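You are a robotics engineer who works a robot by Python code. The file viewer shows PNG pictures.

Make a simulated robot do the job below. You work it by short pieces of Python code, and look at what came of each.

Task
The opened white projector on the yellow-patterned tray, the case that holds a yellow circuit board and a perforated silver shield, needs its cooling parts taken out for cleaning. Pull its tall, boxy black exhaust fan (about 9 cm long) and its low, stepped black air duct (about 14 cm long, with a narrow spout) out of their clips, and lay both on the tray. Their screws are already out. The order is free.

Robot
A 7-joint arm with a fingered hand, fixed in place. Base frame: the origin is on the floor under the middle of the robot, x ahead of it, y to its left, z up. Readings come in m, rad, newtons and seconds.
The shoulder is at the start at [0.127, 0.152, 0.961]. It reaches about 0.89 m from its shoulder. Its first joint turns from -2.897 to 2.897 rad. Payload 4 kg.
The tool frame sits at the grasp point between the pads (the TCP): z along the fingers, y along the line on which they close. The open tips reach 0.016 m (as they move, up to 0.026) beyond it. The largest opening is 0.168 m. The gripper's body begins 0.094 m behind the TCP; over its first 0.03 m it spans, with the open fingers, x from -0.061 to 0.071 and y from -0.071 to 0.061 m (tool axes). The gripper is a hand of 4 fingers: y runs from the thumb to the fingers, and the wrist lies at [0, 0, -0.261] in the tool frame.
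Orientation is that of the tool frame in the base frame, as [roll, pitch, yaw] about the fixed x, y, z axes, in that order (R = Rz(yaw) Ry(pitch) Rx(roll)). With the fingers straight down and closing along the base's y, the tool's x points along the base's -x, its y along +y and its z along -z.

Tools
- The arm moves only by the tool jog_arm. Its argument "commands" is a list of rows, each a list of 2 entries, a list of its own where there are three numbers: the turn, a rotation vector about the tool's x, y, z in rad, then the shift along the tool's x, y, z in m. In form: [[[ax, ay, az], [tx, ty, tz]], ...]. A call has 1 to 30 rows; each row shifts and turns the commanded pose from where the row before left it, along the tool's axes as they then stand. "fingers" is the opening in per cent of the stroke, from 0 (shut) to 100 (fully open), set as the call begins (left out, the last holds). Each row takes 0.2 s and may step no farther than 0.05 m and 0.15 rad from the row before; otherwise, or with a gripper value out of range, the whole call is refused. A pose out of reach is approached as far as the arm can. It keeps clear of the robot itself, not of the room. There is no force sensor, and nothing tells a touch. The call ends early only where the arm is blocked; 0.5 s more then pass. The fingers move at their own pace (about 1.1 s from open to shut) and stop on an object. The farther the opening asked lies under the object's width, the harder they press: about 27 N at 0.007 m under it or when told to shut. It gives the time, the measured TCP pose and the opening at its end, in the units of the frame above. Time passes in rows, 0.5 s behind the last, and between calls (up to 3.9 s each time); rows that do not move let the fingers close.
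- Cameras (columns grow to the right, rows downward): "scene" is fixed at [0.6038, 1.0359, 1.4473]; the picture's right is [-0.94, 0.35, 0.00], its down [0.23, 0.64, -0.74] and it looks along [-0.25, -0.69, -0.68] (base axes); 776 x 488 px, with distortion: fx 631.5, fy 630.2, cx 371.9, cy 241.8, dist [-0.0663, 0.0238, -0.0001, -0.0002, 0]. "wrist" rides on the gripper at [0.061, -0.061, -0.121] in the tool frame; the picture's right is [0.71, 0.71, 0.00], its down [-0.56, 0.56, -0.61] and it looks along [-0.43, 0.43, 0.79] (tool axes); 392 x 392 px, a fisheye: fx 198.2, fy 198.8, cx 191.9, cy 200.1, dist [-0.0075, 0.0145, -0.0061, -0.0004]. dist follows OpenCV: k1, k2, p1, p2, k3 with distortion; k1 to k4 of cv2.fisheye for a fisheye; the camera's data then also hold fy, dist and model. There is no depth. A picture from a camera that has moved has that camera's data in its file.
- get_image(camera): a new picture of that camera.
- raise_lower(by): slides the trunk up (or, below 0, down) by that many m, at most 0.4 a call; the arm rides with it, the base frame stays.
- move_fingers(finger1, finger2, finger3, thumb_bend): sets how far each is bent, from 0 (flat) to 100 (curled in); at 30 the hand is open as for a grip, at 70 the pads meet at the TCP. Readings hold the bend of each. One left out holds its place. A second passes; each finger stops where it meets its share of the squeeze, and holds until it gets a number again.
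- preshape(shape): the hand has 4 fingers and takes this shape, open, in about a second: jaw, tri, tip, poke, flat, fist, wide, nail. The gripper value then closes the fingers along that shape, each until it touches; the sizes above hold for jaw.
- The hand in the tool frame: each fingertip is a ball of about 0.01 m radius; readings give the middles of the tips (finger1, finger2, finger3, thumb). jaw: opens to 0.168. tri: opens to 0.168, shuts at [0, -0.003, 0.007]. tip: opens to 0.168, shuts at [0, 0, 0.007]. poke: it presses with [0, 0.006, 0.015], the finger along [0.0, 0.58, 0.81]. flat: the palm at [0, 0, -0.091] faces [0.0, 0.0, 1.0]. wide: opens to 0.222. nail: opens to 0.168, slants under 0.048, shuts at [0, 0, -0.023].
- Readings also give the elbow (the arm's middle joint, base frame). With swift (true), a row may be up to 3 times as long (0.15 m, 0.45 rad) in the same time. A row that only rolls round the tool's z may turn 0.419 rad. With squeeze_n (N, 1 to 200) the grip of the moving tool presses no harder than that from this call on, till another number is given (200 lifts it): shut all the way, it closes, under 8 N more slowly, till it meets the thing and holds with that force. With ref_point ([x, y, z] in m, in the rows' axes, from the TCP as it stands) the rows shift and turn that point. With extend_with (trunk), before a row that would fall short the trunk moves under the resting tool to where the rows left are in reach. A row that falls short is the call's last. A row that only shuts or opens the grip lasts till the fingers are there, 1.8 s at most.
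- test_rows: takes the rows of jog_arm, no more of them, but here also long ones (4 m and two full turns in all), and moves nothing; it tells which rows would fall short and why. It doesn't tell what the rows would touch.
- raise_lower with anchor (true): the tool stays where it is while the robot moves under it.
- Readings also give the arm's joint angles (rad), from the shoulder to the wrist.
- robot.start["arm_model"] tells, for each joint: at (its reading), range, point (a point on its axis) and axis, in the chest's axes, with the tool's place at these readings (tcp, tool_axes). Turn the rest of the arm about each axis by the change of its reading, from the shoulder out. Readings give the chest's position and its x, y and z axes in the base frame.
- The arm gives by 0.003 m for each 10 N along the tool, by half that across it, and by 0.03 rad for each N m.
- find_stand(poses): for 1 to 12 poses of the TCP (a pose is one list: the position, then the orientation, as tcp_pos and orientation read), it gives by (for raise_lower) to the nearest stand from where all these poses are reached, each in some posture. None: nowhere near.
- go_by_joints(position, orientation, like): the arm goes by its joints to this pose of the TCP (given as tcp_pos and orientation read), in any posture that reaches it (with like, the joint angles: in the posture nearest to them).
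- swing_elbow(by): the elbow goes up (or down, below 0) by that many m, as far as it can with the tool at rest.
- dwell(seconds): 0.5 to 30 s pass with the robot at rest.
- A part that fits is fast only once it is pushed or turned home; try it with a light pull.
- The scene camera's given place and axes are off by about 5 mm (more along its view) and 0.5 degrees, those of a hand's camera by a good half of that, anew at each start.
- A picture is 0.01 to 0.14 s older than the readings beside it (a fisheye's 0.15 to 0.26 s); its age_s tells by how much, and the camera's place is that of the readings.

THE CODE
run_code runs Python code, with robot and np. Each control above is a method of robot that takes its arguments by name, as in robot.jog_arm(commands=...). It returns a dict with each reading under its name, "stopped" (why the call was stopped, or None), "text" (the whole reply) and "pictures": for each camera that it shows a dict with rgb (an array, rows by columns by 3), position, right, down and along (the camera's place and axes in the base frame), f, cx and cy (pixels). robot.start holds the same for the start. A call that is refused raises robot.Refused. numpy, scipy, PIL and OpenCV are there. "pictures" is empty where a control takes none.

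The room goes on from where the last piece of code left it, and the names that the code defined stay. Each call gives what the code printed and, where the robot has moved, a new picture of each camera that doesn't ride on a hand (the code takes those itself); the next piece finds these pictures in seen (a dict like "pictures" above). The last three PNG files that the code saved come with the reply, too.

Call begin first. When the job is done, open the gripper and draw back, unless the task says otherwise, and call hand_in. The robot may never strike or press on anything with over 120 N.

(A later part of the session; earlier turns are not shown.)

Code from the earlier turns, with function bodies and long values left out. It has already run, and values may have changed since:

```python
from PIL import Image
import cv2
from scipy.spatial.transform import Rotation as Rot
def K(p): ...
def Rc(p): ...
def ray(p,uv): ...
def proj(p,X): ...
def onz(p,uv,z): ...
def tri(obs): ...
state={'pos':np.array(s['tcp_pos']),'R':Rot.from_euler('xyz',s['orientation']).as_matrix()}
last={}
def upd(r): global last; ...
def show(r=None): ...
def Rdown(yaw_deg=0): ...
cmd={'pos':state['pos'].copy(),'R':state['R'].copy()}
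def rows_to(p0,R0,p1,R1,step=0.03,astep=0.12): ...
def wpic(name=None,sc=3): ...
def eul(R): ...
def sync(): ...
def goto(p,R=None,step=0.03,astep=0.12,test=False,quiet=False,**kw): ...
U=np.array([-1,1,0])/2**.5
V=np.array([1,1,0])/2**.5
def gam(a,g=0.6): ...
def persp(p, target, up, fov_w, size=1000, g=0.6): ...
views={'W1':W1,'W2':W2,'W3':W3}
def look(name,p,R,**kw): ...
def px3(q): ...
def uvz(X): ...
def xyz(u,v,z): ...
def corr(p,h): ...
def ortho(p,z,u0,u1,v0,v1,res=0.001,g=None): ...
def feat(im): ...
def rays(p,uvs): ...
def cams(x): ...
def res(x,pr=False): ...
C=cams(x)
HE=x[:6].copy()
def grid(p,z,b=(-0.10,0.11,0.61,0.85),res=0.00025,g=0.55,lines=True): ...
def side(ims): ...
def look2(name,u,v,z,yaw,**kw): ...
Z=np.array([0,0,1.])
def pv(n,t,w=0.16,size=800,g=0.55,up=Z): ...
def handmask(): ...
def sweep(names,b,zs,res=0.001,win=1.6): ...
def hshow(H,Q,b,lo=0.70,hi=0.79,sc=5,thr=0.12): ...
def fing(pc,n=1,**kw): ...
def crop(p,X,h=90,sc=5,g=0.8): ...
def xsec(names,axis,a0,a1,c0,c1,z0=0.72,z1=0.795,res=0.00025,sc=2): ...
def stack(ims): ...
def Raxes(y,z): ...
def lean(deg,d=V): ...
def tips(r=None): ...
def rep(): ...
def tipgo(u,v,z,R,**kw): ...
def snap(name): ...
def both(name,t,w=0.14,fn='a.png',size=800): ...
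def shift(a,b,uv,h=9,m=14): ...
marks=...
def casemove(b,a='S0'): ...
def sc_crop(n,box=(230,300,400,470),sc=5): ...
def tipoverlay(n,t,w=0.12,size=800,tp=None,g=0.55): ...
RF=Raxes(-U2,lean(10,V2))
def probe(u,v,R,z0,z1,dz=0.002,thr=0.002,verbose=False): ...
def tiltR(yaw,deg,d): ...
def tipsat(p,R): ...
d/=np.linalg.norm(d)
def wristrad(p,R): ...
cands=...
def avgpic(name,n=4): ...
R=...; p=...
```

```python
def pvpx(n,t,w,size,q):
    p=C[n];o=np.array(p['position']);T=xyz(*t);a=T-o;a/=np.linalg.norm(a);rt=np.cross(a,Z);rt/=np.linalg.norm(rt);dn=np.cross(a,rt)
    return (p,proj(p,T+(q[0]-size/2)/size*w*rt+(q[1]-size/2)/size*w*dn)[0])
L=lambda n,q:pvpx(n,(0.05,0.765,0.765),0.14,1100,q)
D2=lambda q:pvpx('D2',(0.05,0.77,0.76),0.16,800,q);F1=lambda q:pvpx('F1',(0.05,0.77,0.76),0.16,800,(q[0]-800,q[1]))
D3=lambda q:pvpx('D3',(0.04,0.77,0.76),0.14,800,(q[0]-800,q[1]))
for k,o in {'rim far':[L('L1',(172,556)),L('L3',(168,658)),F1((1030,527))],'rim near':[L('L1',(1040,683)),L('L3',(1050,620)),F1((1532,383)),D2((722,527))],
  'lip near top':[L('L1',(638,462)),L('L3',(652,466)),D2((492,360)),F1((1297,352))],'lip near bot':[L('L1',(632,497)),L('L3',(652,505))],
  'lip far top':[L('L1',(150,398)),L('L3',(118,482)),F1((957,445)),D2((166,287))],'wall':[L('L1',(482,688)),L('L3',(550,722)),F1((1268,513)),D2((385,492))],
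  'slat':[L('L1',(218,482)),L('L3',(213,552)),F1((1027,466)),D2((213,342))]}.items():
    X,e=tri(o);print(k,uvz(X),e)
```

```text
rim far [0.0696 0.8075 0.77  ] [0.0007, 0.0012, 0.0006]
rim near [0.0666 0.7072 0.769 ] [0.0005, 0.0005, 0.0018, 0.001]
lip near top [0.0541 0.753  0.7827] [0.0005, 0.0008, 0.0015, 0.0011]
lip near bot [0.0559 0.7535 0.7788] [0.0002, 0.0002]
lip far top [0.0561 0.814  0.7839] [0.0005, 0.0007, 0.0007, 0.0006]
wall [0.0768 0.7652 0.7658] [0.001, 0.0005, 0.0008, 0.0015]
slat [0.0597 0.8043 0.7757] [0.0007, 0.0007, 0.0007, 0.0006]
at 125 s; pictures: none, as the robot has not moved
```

```python
goto(xyz(0.038,0.77,0.85),RF,astep=0.1,quiet=True)
upd(robot.preshape(shape='tip'));fing(29,3)
tipgo(0.038,0.783,0.80,RF,step=0.015);upd(robot.dwell(seconds=0.5));sync()
def settle(u,v,z,R,n=3,tol=0.0009):
    for i in range(n):
        tipgo(u,v,z,R,step=0.008)
        if np.linalg.norm(state['pos']-cmd['pos'])<tol: break
        if i<n-1: sync()
for z in [0.781,0.778,0.775]:
    settle(0.038,0.783,z,RF,n=2);rep()
    fing(0,1,squeeze_n=6);upd(robot.dwell(seconds=1.0));print('  closed',end=' ');rep()
    fing(28,2)
snap('g9');casemove('sg9')
```

```text
t 133.2 tcp uvz [0.0357 0.7817 0.7888] err [-2.3 -0.1  0.9] rot err [0.001 0.    0.007] w 0.0481 [5.0, 59.0, 5.0, 59.0] tips [[3.0, 782.8, 783.9], [68.8, 782.9, 782.2]]
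  closed t 135.7 tcp uvz [0.0373 0.7809 0.788 ] err [-0.7 -0.9  0.1] rot err [0.002 0.    0.005] w 0.031 [26.0, 62.0, 23.0, 63.0] tips [[11.4, 782.4, 781.2], [61.6, 781.2, 780.7]]
t 138.3 tcp uvz [0.0384 0.7794 0.7842] err [ 0.4 -2.3 -0.7] rot err [ 0.002 -0.001 -0.002] w 0.0473 [5.0, 59.0, 5.0, 59.0] tips [[6.0, 781.4, 777.1], [72.1, 779.7, 777.5]]
  closed t 140.8 tcp uvz [0.0379 0.7795 0.784 ] err [-0.1 -2.3 -0.9] rot err [-0.    -0.001 -0.002] w 0.0343 [25.0, 61.0, 24.0, 63.0] tips [[9.3, 780.8, 778.0], [61.0, 780.7, 777.4]]
t 142.7 tcp uvz [0.038  0.7813 0.7823] err [-0.  -0.5  0.4] rot err [ 0.002 -0.001 -0.002] w 0.048 [5.0, 59.0, 5.0, 59.0] tips [[4.6, 782.9, 775.7], [70.5, 781.7, 776.8]]
  closed t 149.0 tcp uvz [0.038  0.7809 0.7811] err [ 0.1 -0.9 -0.8] rot err [ 0.004 -0.001 -0.002] w 0.0393 [27.0, 60.0, 27.0, 61.0] tips [[8.2, 782.1, 773.9], [66.2, 781.4, 774.2]]
{'corner_farR': (np.float64(-0.75), np.float64(0.25), 0.99), 'corner_nearR': (np.float64(-0.5), np.float64(0.25), 0.98), 'corner_farL': (np.float64(-0.5), np.float64(-0.25), 0.99), 'corner_nearL': (np.float64(-0.25), np.float64(0.0), 0.99), 'shield': (np.float64(-0.5), np.float64(0.0), 0.84)}
at 150 s; pictures: scene
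```

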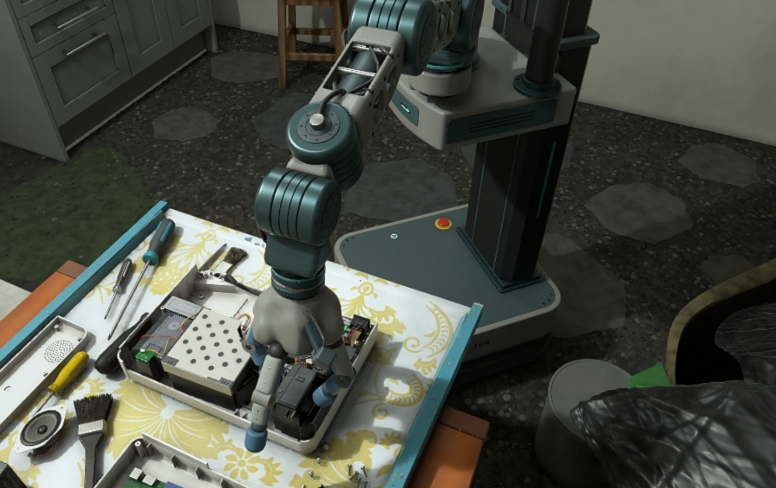

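```python
sync();settle(0.036,0.783,0.7778,RF,n=2);rep()
fing(0,1,squeeze_n=200);upd(robot.dwell(seconds=1.0));rep()
snap('h0')
def shift(a,b,uv,h=9,m=8):
    A=cv2.resize(C[a]['rgb'].mean(2).astype(np.float32),None,fx=4,fy=4,interpolation=cv2.INTER_CUBIC);Bm=cv2.resize(C[b]['rgb'].mean(2).astype(np.float32),None,fx=4,fy=4,interpolation=cv2.INTER_CUBIC)
    x,y=int(uv[0]*4),int(uv[1]*4);h*=4;m*=4
    M=cv2.matchTemplate(Bm[y-h-m:y+h+m,x-h-m:x+h+m],A[y-h:y+h,x-h:x+h],cv2.TM_CCOEFF_NORMED);j,i=np.unravel_index(M.argmax(),M.shape)
    return (float(i-m)/4,float(j-m)/4,round(float(M.max()),2))
marks.pop('shield')
side([tipoverlay('h0',(0.037,0.78,0.775)),tipoverlay('sh0',(0.037,0.78,0.775))]).save('a.png')
```

```text
t 151.6 tcp uvz [0.0362 0.7806 0.7854] err [ 0.2 -1.1  0.7] rot err [ 0.002 -0.001  0.   ] w 0.0453 [5.0, 59.0, 6.0, 59.0] tips [[3.9, 781.8, 777.7], [67.8, 780.8, 778.5]]
t 154.6 tcp uvz [0.0367 0.7793 0.7848] err [ 0.7 -2.5  0.1] rot err [-0.001 -0.003 -0.004] w 0.0343 [27.0, 63.0, 27.0, 62.0] tips [[13.2, 780.9, 778.3], [61.0, 779.7, 779.5]]
at 155 s; pictures: scene, a.png
```

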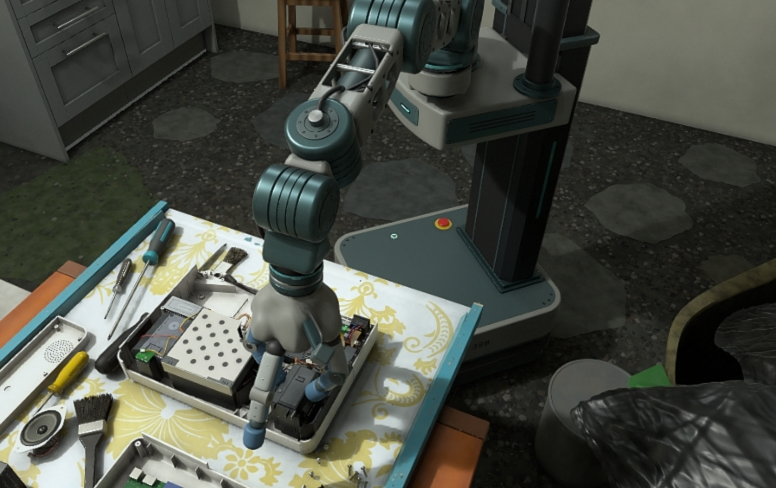

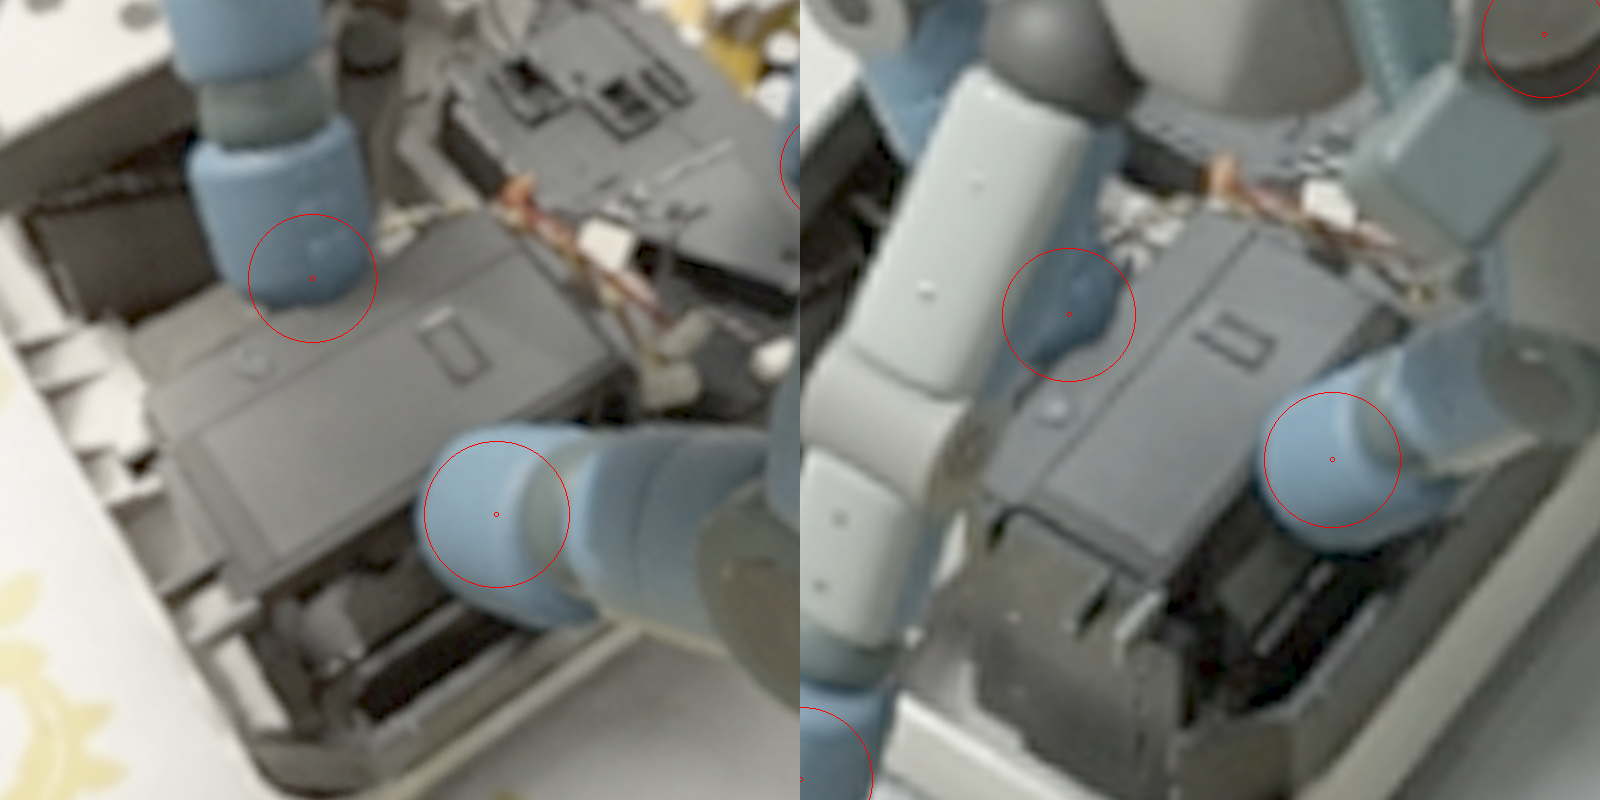

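```python
sync();p0=cmd['pos'].copy()
for i,dz in enumerate([0.003,0.006,0.009,0.012]):
    goto(p0+Z*dz,quiet=True);upd(robot.dwell(seconds=0.5));rep();snap('h%d'%(i+1))
    c=shift('sh0','sh%d'%(i+1),marks['corner_farR']);print('   case',c,shift('sh0','sh%d'%(i+1),marks['corner_nearR']),'fan',shift('sh0','sh%d'%(i+1),(290,411),6),shift('sh0','sh%d'%(i+1),(300,381),5))
    if c[1]<-1.4: break
side([sc_crop('sh0'),sc_crop('sh%d'%(i+1))]).save('a.png')
```

```text
t 155.8 tcp uvz [0.035  0.7809 0.7894] err [-1.7  1.6  1.6] rot err [0.002 0.002 0.   ] w 0.0346 [27.0, 63.0, 27.0, 62.0] tips [[11.5, 782.4, 782.9], [59.3, 781.2, 784.2]]
   case (0.0, 0.0, 1.0) (0.0, 0.0, 1.0) fan (-0.25, -2.75, 0.95) (-0.5, -2.5, 0.94)
t 156.9 tcp uvz [0.0369 0.7805 0.7934] err [0.2 1.2 2.6] rot err [ 0.002  0.    -0.   ] w 0.0346 [27.0, 63.0, 27.0, 62.0] tips [[13.4, 782.1, 786.9], [61.2, 780.9, 788.2]]
   case (0.0, 0.0, 0.99) (0.0, 0.0, 1.0) fan (-0.75, -3.75, 0.97) (-0.75, -3.75, 0.94)
t 157.8 tcp uvz [0.0344 0.7799 0.7954] err [-2.3  0.6  1.6] rot err [ 0.002  0.    -0.   ] w 0.0345 [27.0, 63.0, 27.0, 62.0] tips [[11.0, 781.4, 788.9], [58.8, 780.2, 790.2]]
   case (0.25, 0.0, 0.98) (0.0, 0.0, 1.0) fan (-1.0, -6.0, 0.97) (-1.0, -5.75, 0.96)
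t 158.9 tcp uvz [0.0351 0.7808 0.7989] err [-1.6  1.5  2.1] rot err [ 0.002 -0.     0.002] w 0.0346 [27.0, 63.0, 27.0, 62.0] tips [[11.6, 782.3, 792.4], [59.4, 781.2, 793.7]]
   case (0.5, 0.0, 0.97) (0.0, 0.0, 1.0) fan (-1.25, -7.0, 0.97) (-1.25, -7.0, 0.97)
at 159 s; pictures: scene, a.png
```

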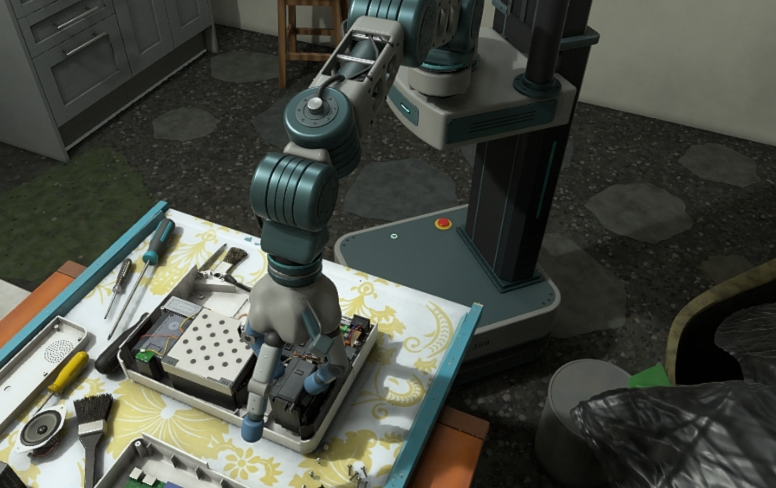

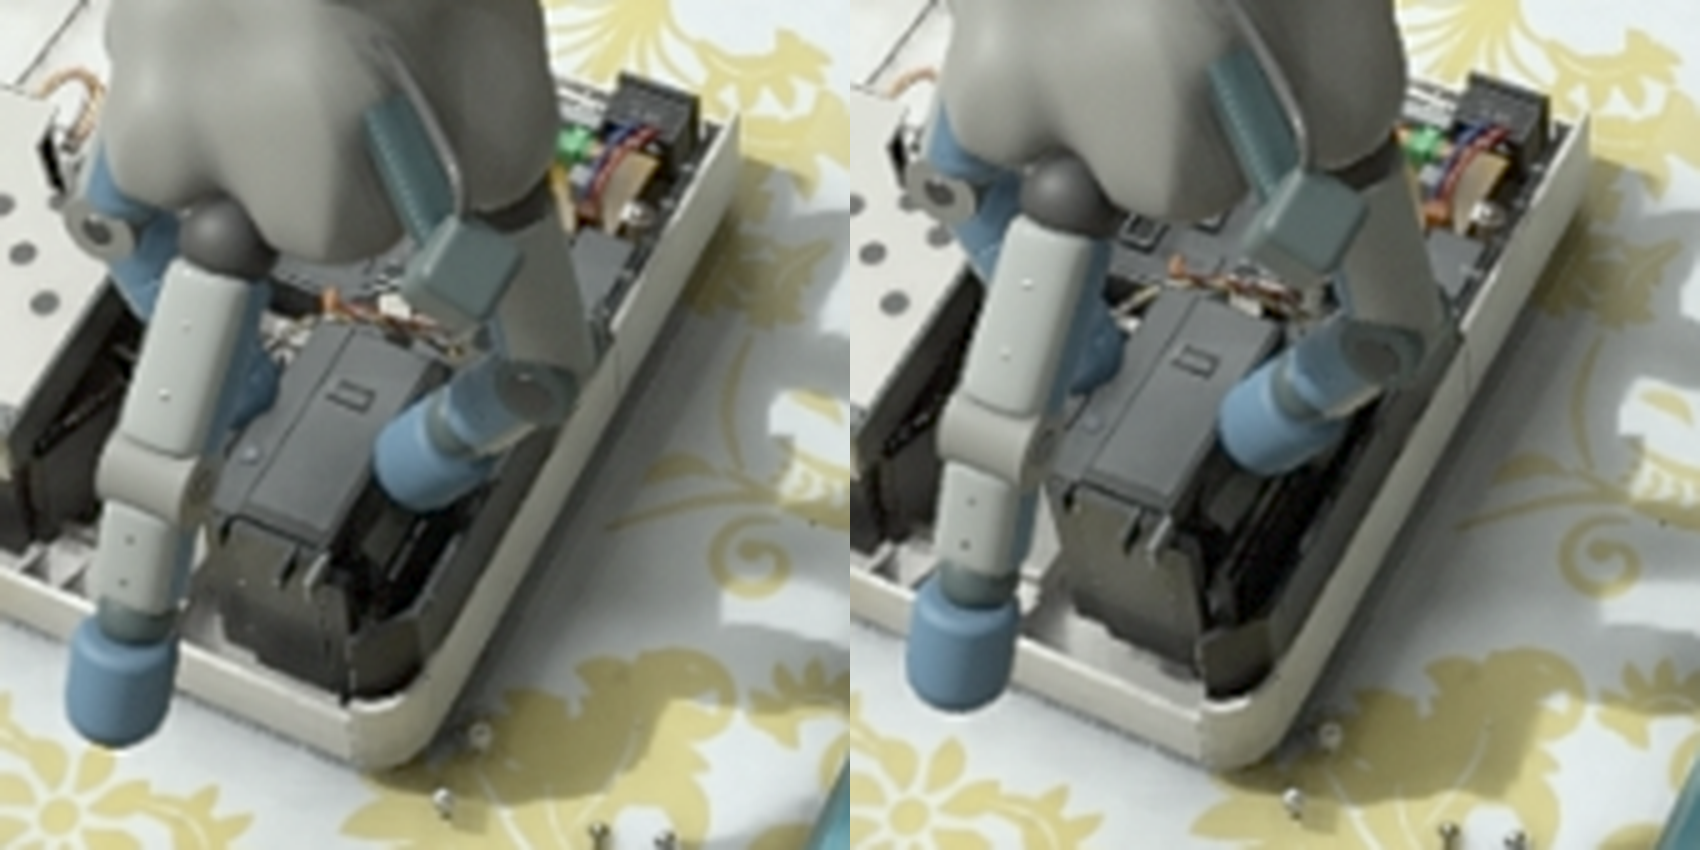

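```python
for i,dz in enumerate([0.02,0.03,0.04,0.055,0.07,0.09]):
    n='i%d'%i
    goto(p0+Z*dz,quiet=True,step=0.005);rep();snap(n)
    c=shift('sh0','s'+n,marks['corner_farR']);c2=shift('sh0','s'+n,marks['corner_nearR']);print('   case',c,c2)
    if (c[1]<-1.2 and c[2]>0.85) or last['width']<0.028: break
side([pv(n,(0.037,0.78,0.75+dz),0.2),sc_crop('s'+n,(220,260,400,470),4)]).save('a.png')
```

```text
t 159.7 tcp uvz [0.0354 0.7805 0.8067] err [-1.3  1.2  1.9] rot err [ 0.002  0.    -0.   ] w 0.0345 [27.0, 63.0, 28.0, 62.0] tips [[11.9, 782.1, 800.2], [59.7, 780.9, 801.5]]
   case (0.5, 0.0, 0.97) (0.0, 0.0, 1.0)
t 161.4 tcp uvz [0.0352 0.7799 0.816 ] err [-1.5  0.6  1.2] rot err [0.004 0.001 0.002] w 0.0001 [5.0, 70.0, 6.0, 70.0] tips [[27.5, 781.6, 808.4], [45.0, 780.9, 809.9]]
   case (0.0, 0.0, 0.99) (0.0, 0.0, 0.97)
at 161 s; pictures: scene, a.png
```

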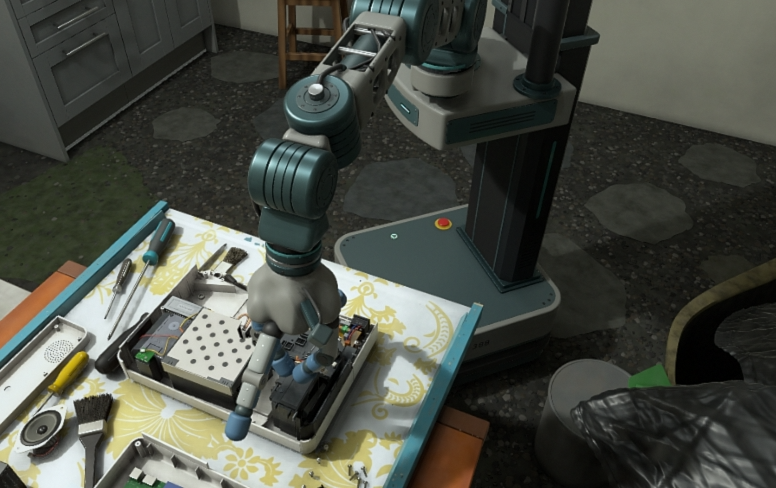

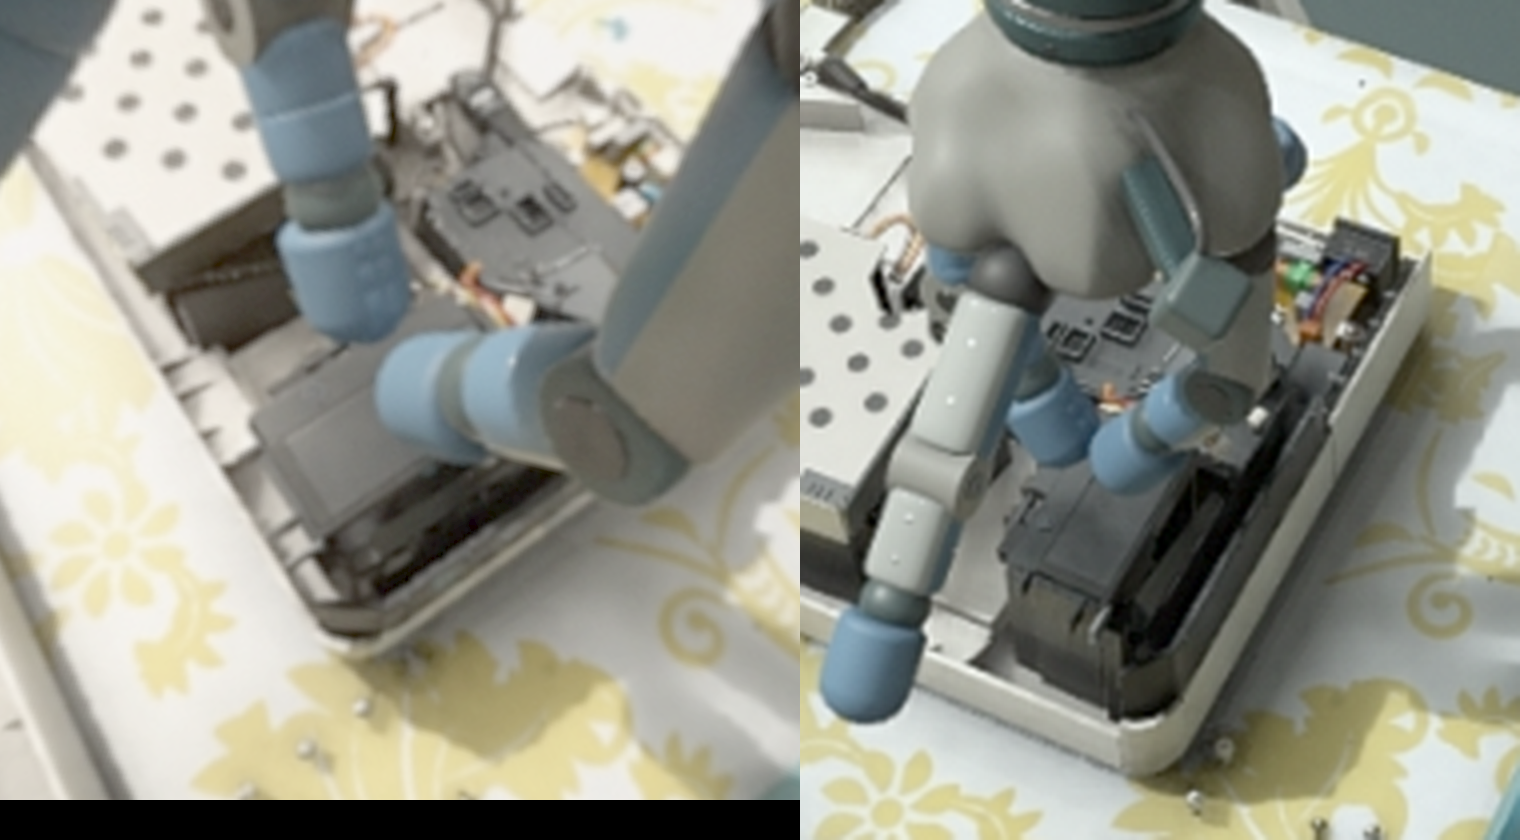

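```python
def wc(n,box=(110,90,290,270),sc=3): return Image.fromarray(gam(C[n]['rgb'],0.55)).crop(box).resize(((box[2]-box[0])*sc,(box[3]-box[1])*sc),Image.LANCZOS)
stack([side([wc(n) for n in['h0','h2','h4']]),side([wc(n) for n in['i0','i1']])]).save('a.png')
side([sc_crop(n,(255,335,345,455),6) for n in['sh0','sh4','si0']]).save('b.png')
for n in ['h1','h2','h3','h4','i0']:
    print(n,shift('h0',n,(200,178),7),shift('h0',n,(165,195),9))
print(shift('sh0','si1',(290,411),6))
```

```text
h1 (0.0, -0.5, 0.97) (0.0, 0.25, 0.99)
h2 (0.0, -0.5, 0.97) (0.25, 0.25, 0.99)
h3 (0.5, -0.75, 0.97) (0.25, 0.25, 0.99)
h4 (0.0, -0.25, 0.97) (0.0, 0.25, 0.98)
i0 (-0.25, -0.5, 0.96) (0.0, 0.25, 0.99)
(1.75, 0.75, 0.93)
at 161 s; pictures: a.png, b.png
```

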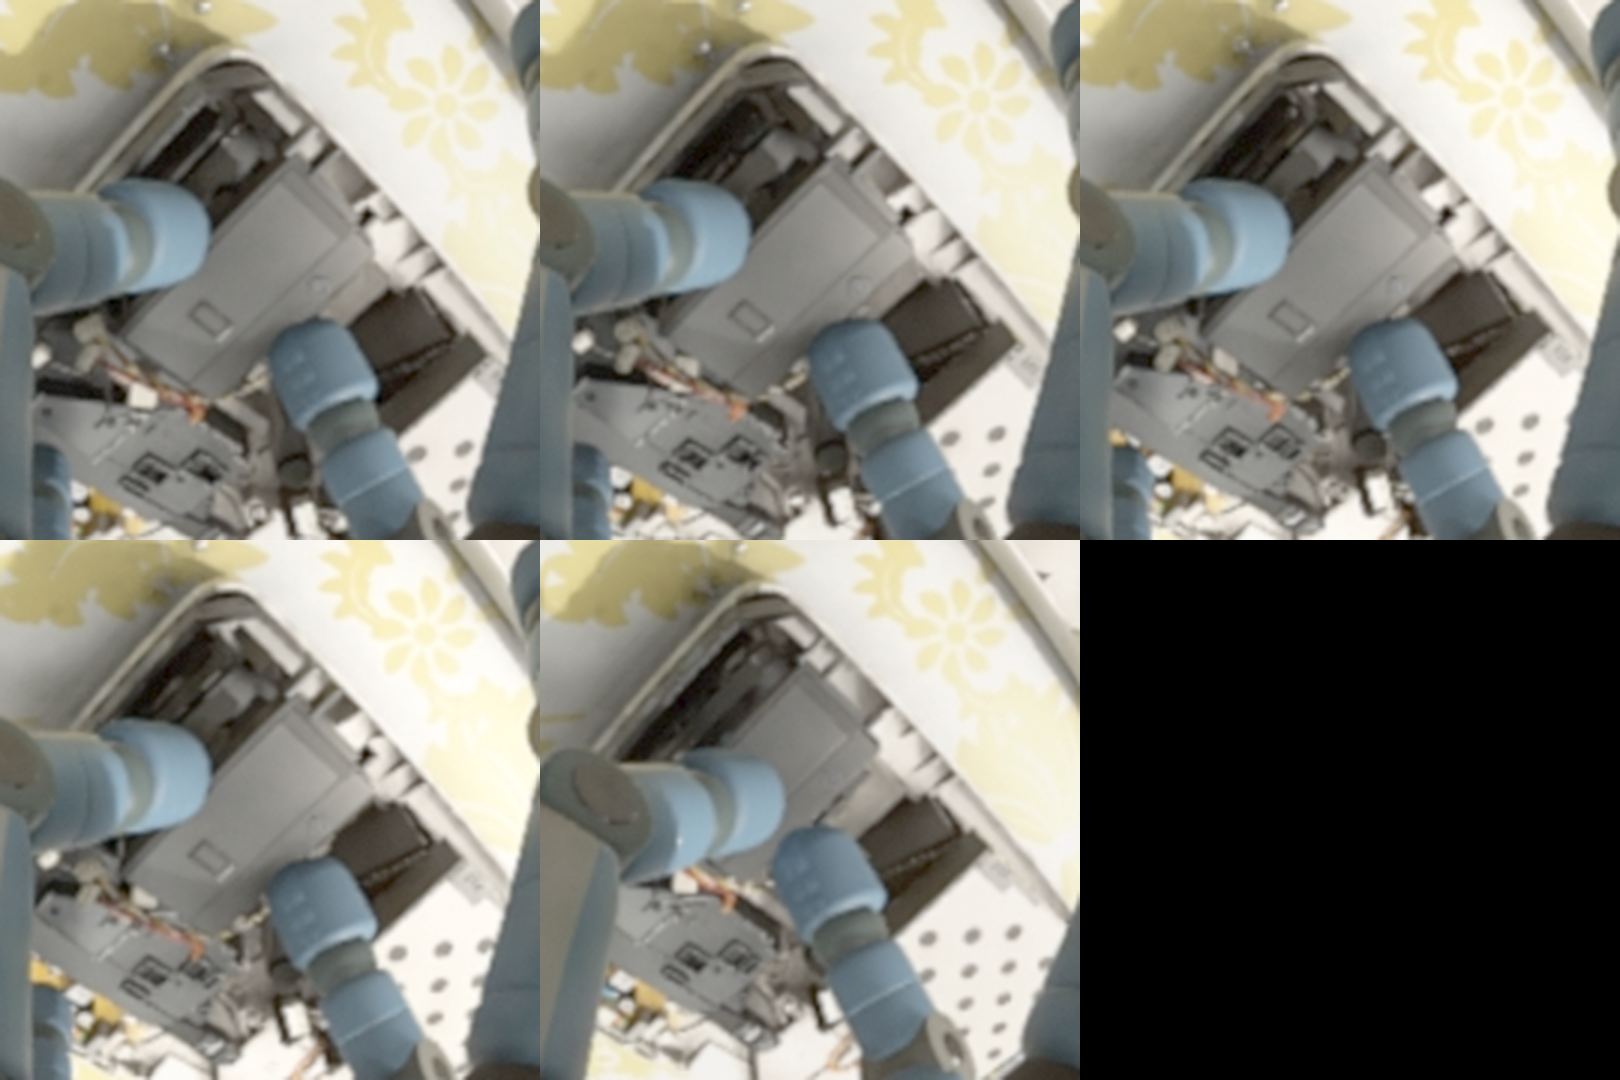

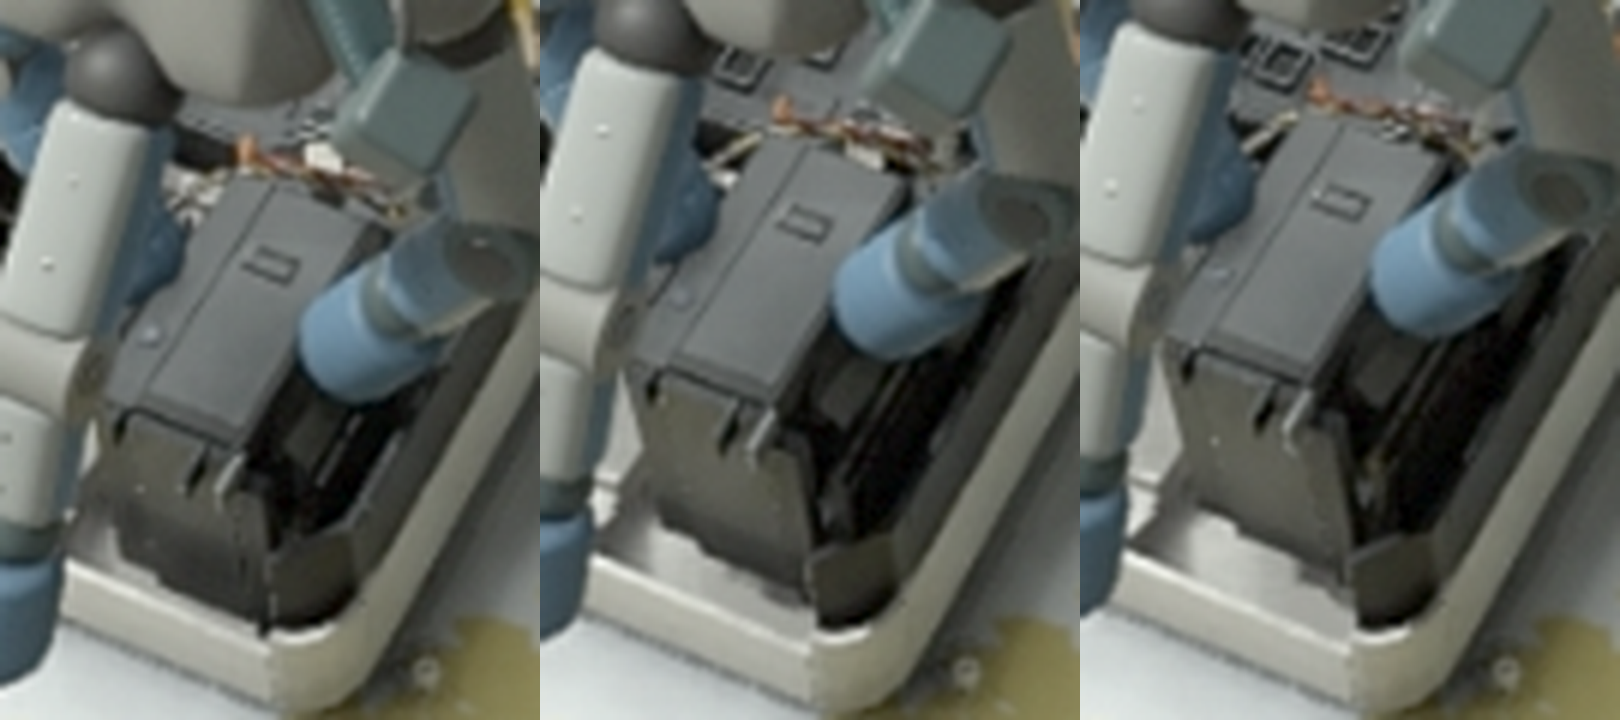

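```python
upd(robot.move_fingers(finger1=0,finger2=0,finger3=0,thumb_bend=0))
goto(xyz(0.03,0.765,0.82),tiltR(-179,8,V),astep=0.12,quiet=True);upd(robot.dwell(seconds=0.7));avgpic('J1')
goto(xyz(-0.02,0.75,0.82),tiltR(-179,8,V),astep=0.12,quiet=True);upd(robot.dwell(seconds=0.7));avgpic('J2')
goto(xyz(-0.025,0.775,0.82),tiltR(-100,8,V),astep=0.12,quiet=True);upd(robot.dwell(seconds=0.7));avgpic('J3')
goto(xyz(-0.01,0.745,0.81),Rdown(-90),astep=0.12,quiet=True);upd(robot.dwell(seconds=0.7));avgpic('J4')
for n in ['J1','J2','J3','J4']: print(uvz(C[n]['position']))
bb=(-0.01,0.09,0.70,0.835)
side([grid(C[n],0.782,b=bb,res=0.00018,g=0.45,lines=False) for n in['J1','J3','J4']]).save('a.png')
side([grid(C[n],0.782,b=bb,res=0.00018,g=0.45,lines=False) for n in['E','E2','D3']]).save('b.png')
```

```text
[0.0289 0.8345 0.9519]
[-0.0238  0.8185  0.9523]
[0.0573 0.7741 0.941 ]
[0.0744 0.7466 0.9301]
at 172 s; pictures: scene, a.png, b.png
```

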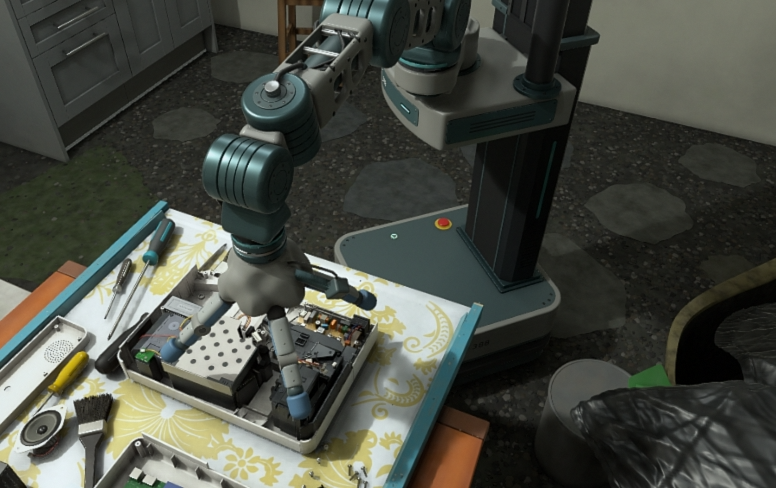

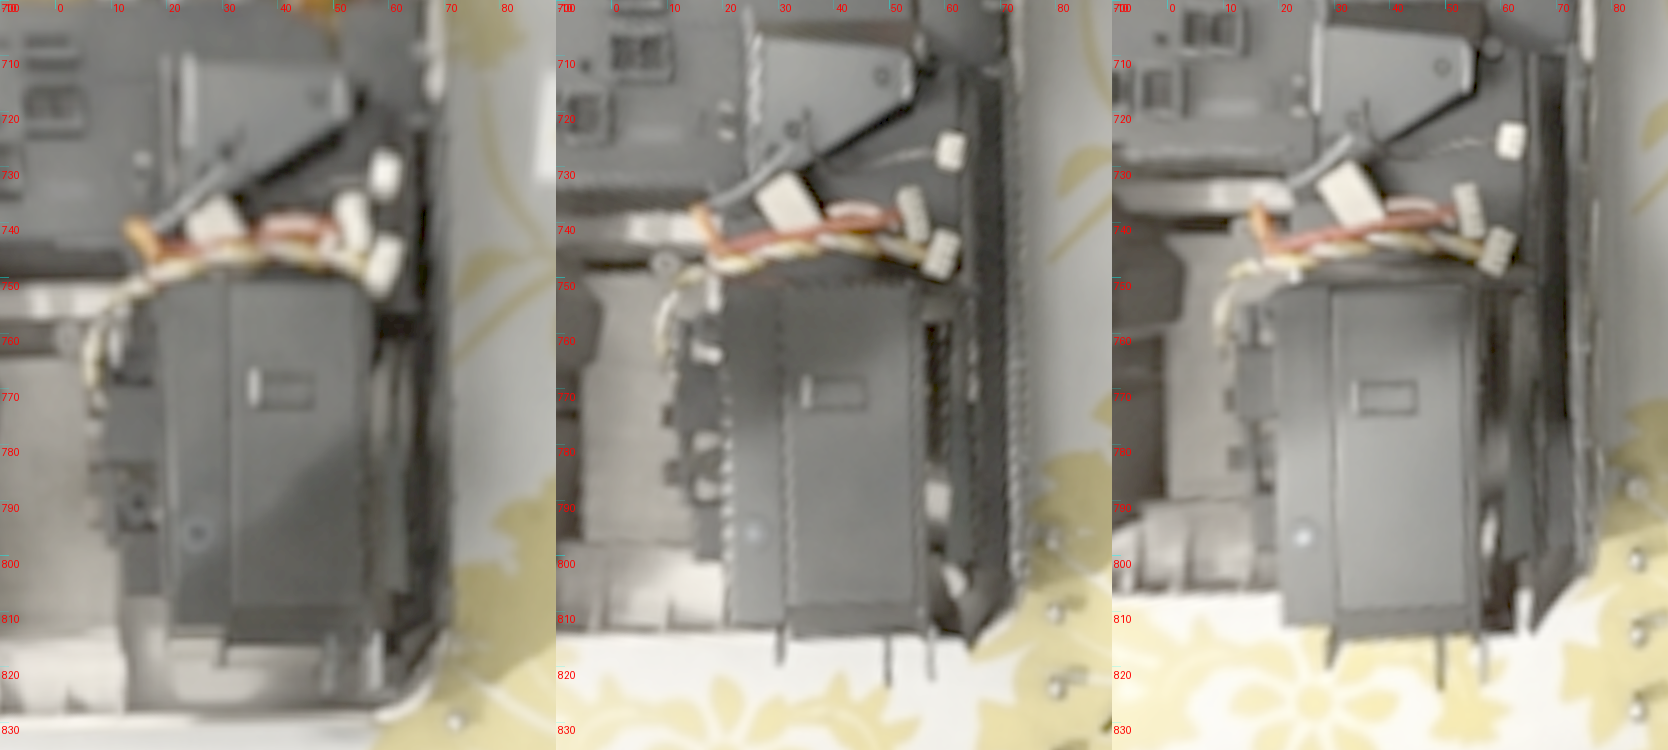

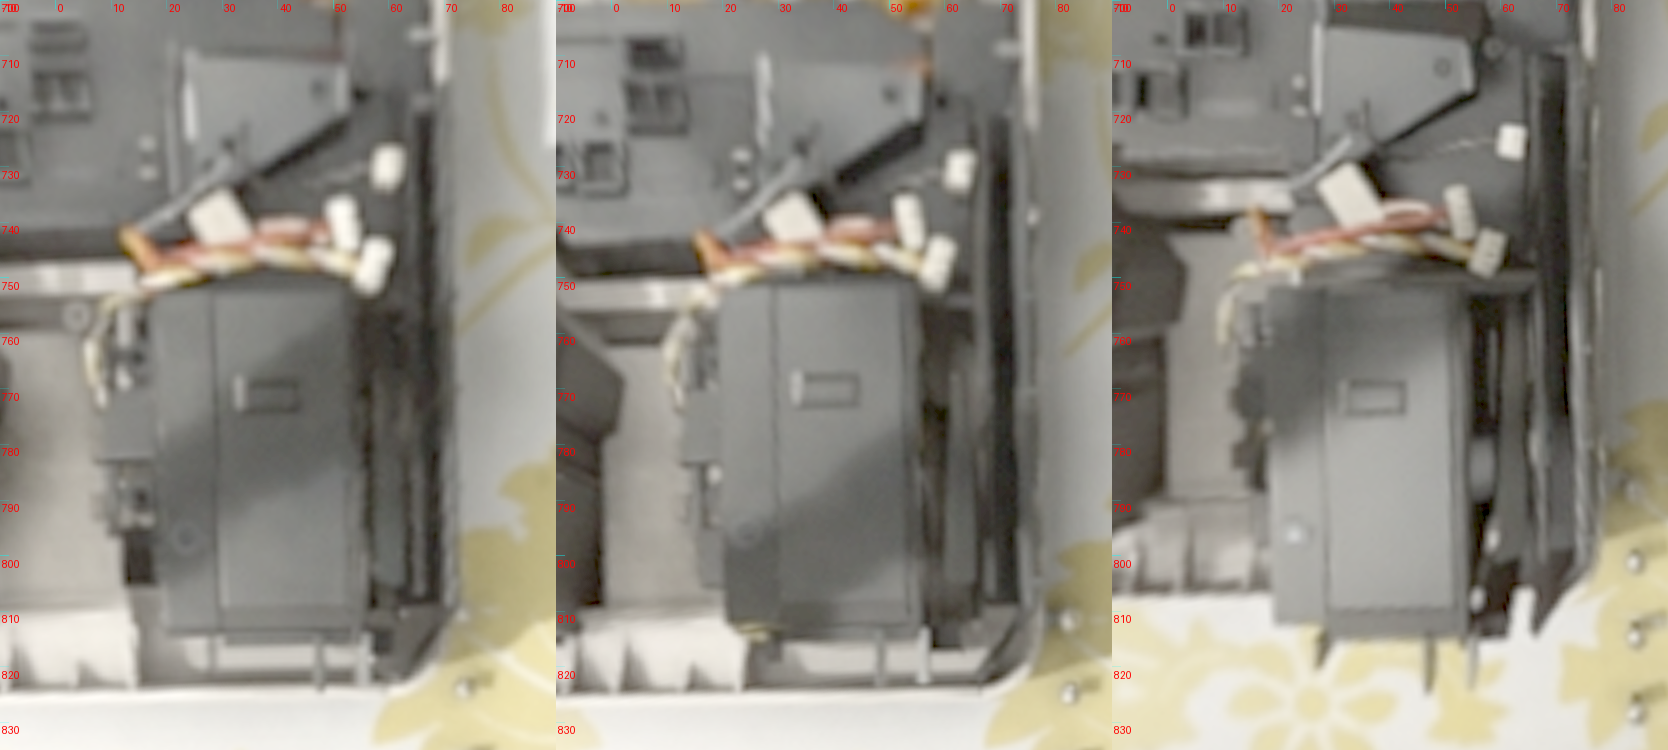

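```python
def sc2(n,box,sc,g=0.45): return Image.fromarray(gam(C[n]['rgb'],g)).crop(box).resize(((box[2]-box[0])*sc,(box[3]-box[1])*sc),Image.LANCZOS)
side([sc2(n,(265,375,330,450),9) for n in['S0','sh4','si0']]).save('a.png')
side([pv(n,(0.055,0.795,0.765),0.075,560,0.42) for n in['h0','h4','i0']]).save('b.png')
side([pv('B2',(0.01,0.765,0.745),0.11,800,0.45),pv('B',(0.01,0.765,0.745),0.11,800,0.45)]).save('c.png')
```

```text
at 172 s; pictures: a.png, b.png, c.png
```

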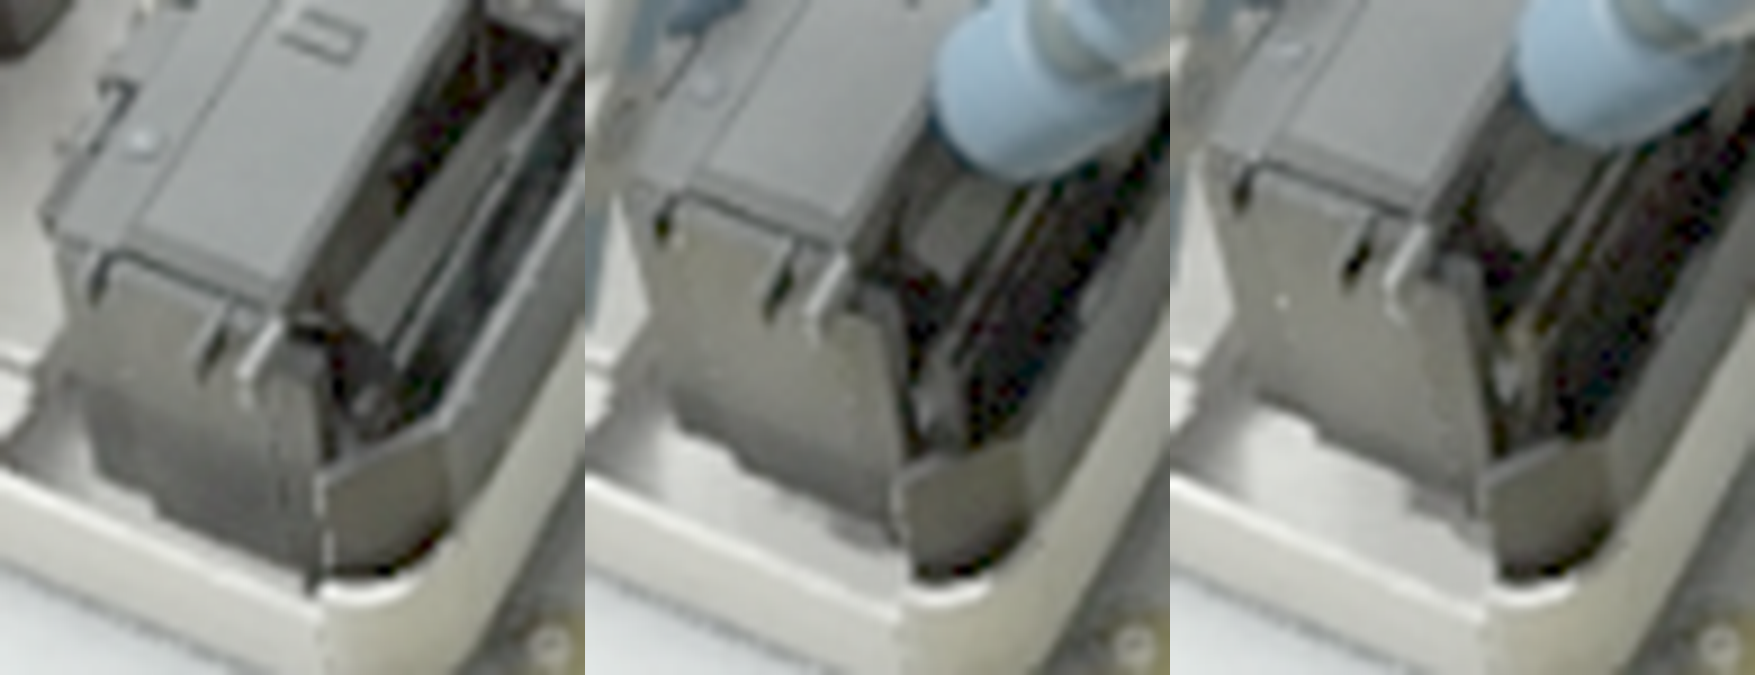

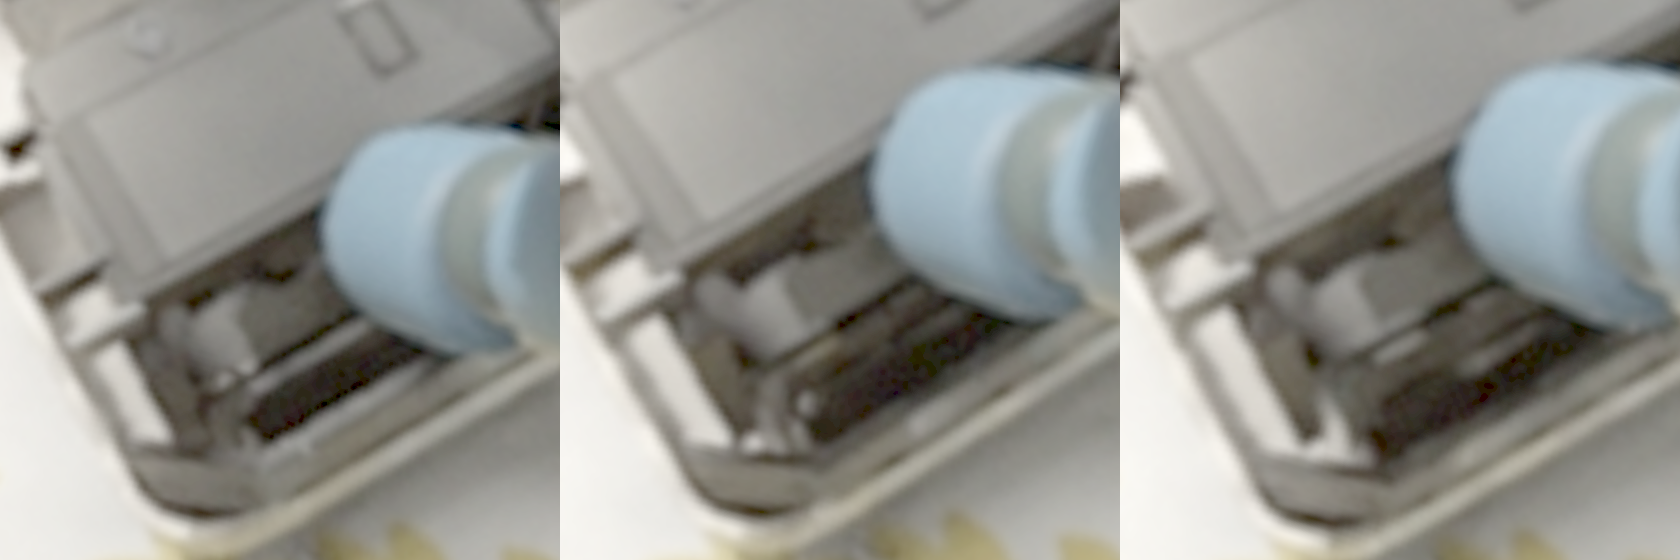

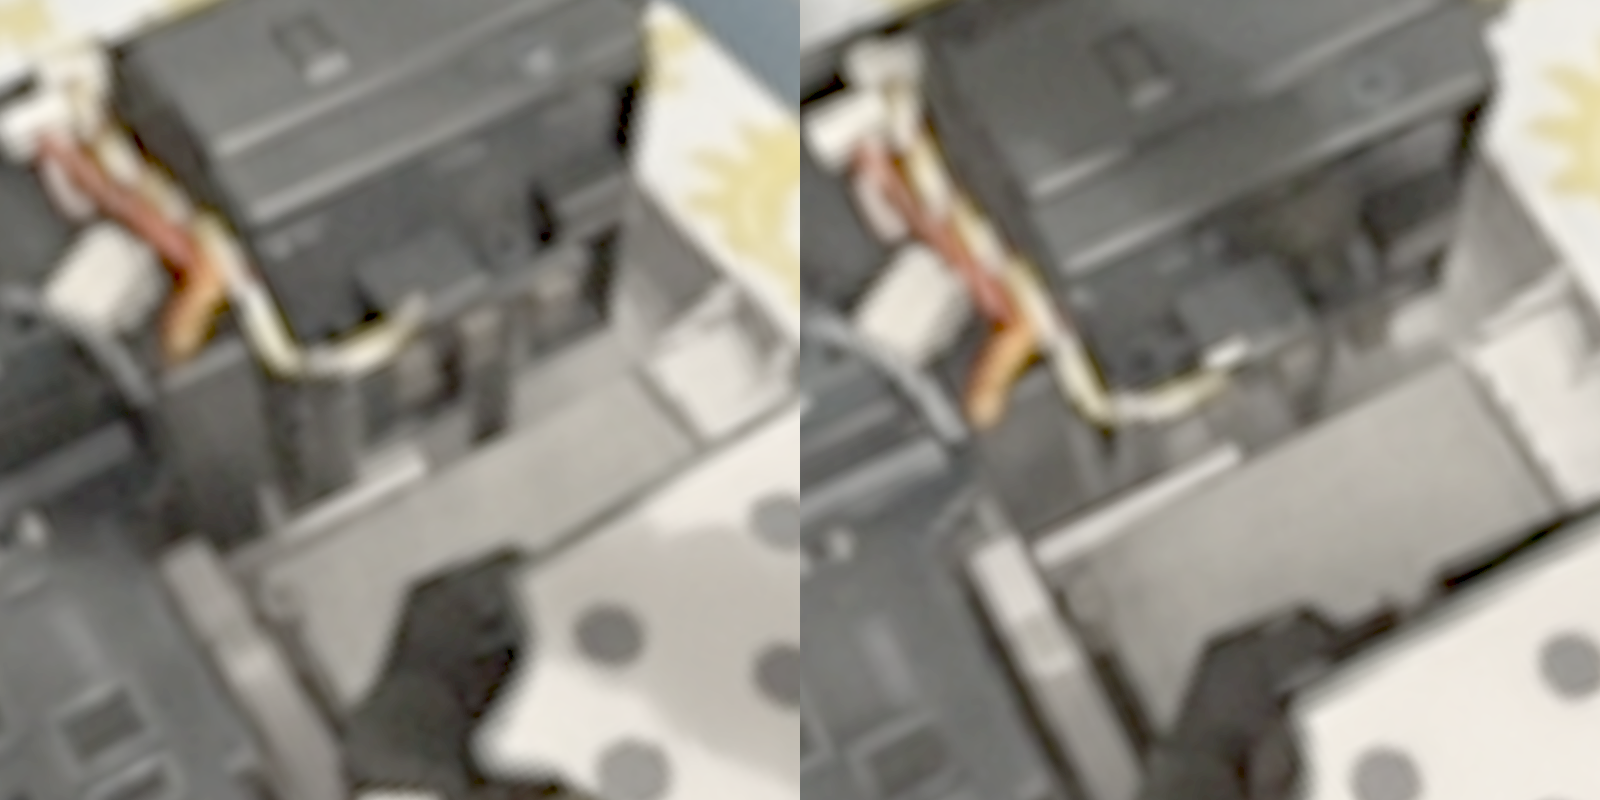

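```python
goto(xyz(0.037,0.77,0.84),RF,astep=0.12,quiet=True)
upd(robot.preshape(shape='tip'));fing(28,3)
tipgo(0.038,0.784,0.80,RF,step=0.015);upd(robot.dwell(seconds=0.5));sync()
settle(0.038,0.784,0.785,RF,n=2);rep();sync()
settle(0.038,0.784,0.7768,RF,n=3);rep()
fing(0,1,squeeze_n=200);upd(robot.dwell(seconds=1.0));rep()
snap('k0')
side([tipoverlay('k0',(0.037,0.78,0.775)),tipoverlay('sk0',(0.037,0.78,0.775))]).save('a.png')
```

```text
t 180.7 tcp uvz [0.0386 0.7833 0.7926] err [0.6 0.5 0.7] rot err [ 0.008 -0.004 -0.001] w 0.0479 [5.0, 59.0, 4.0, 58.0] tips [[6.7, 784.3, 786.2], [71.9, 783.7, 785.8]]
t 182.7 tcp uvz [0.0385 0.7814 0.7847] err [ 0.6 -1.4  1. ] rot err [-0.     0.003 -0.002] w 0.0478 [5.0, 59.0, 4.0, 58.0] tips [[6.5, 782.4, 778.6], [71.7, 781.8, 777.6]]
t 185.0 tcp uvz [0.0383 0.781  0.7846] err [ 0.3 -1.8  0.9] rot err [-0.002  0.001 -0.002] w 0.0358 [27.0, 62.0, 25.0, 62.0] tips [[12.2, 782.9, 779.1], [61.4, 781.6, 779.3]]
at 185 s; pictures: scene, a.png
```

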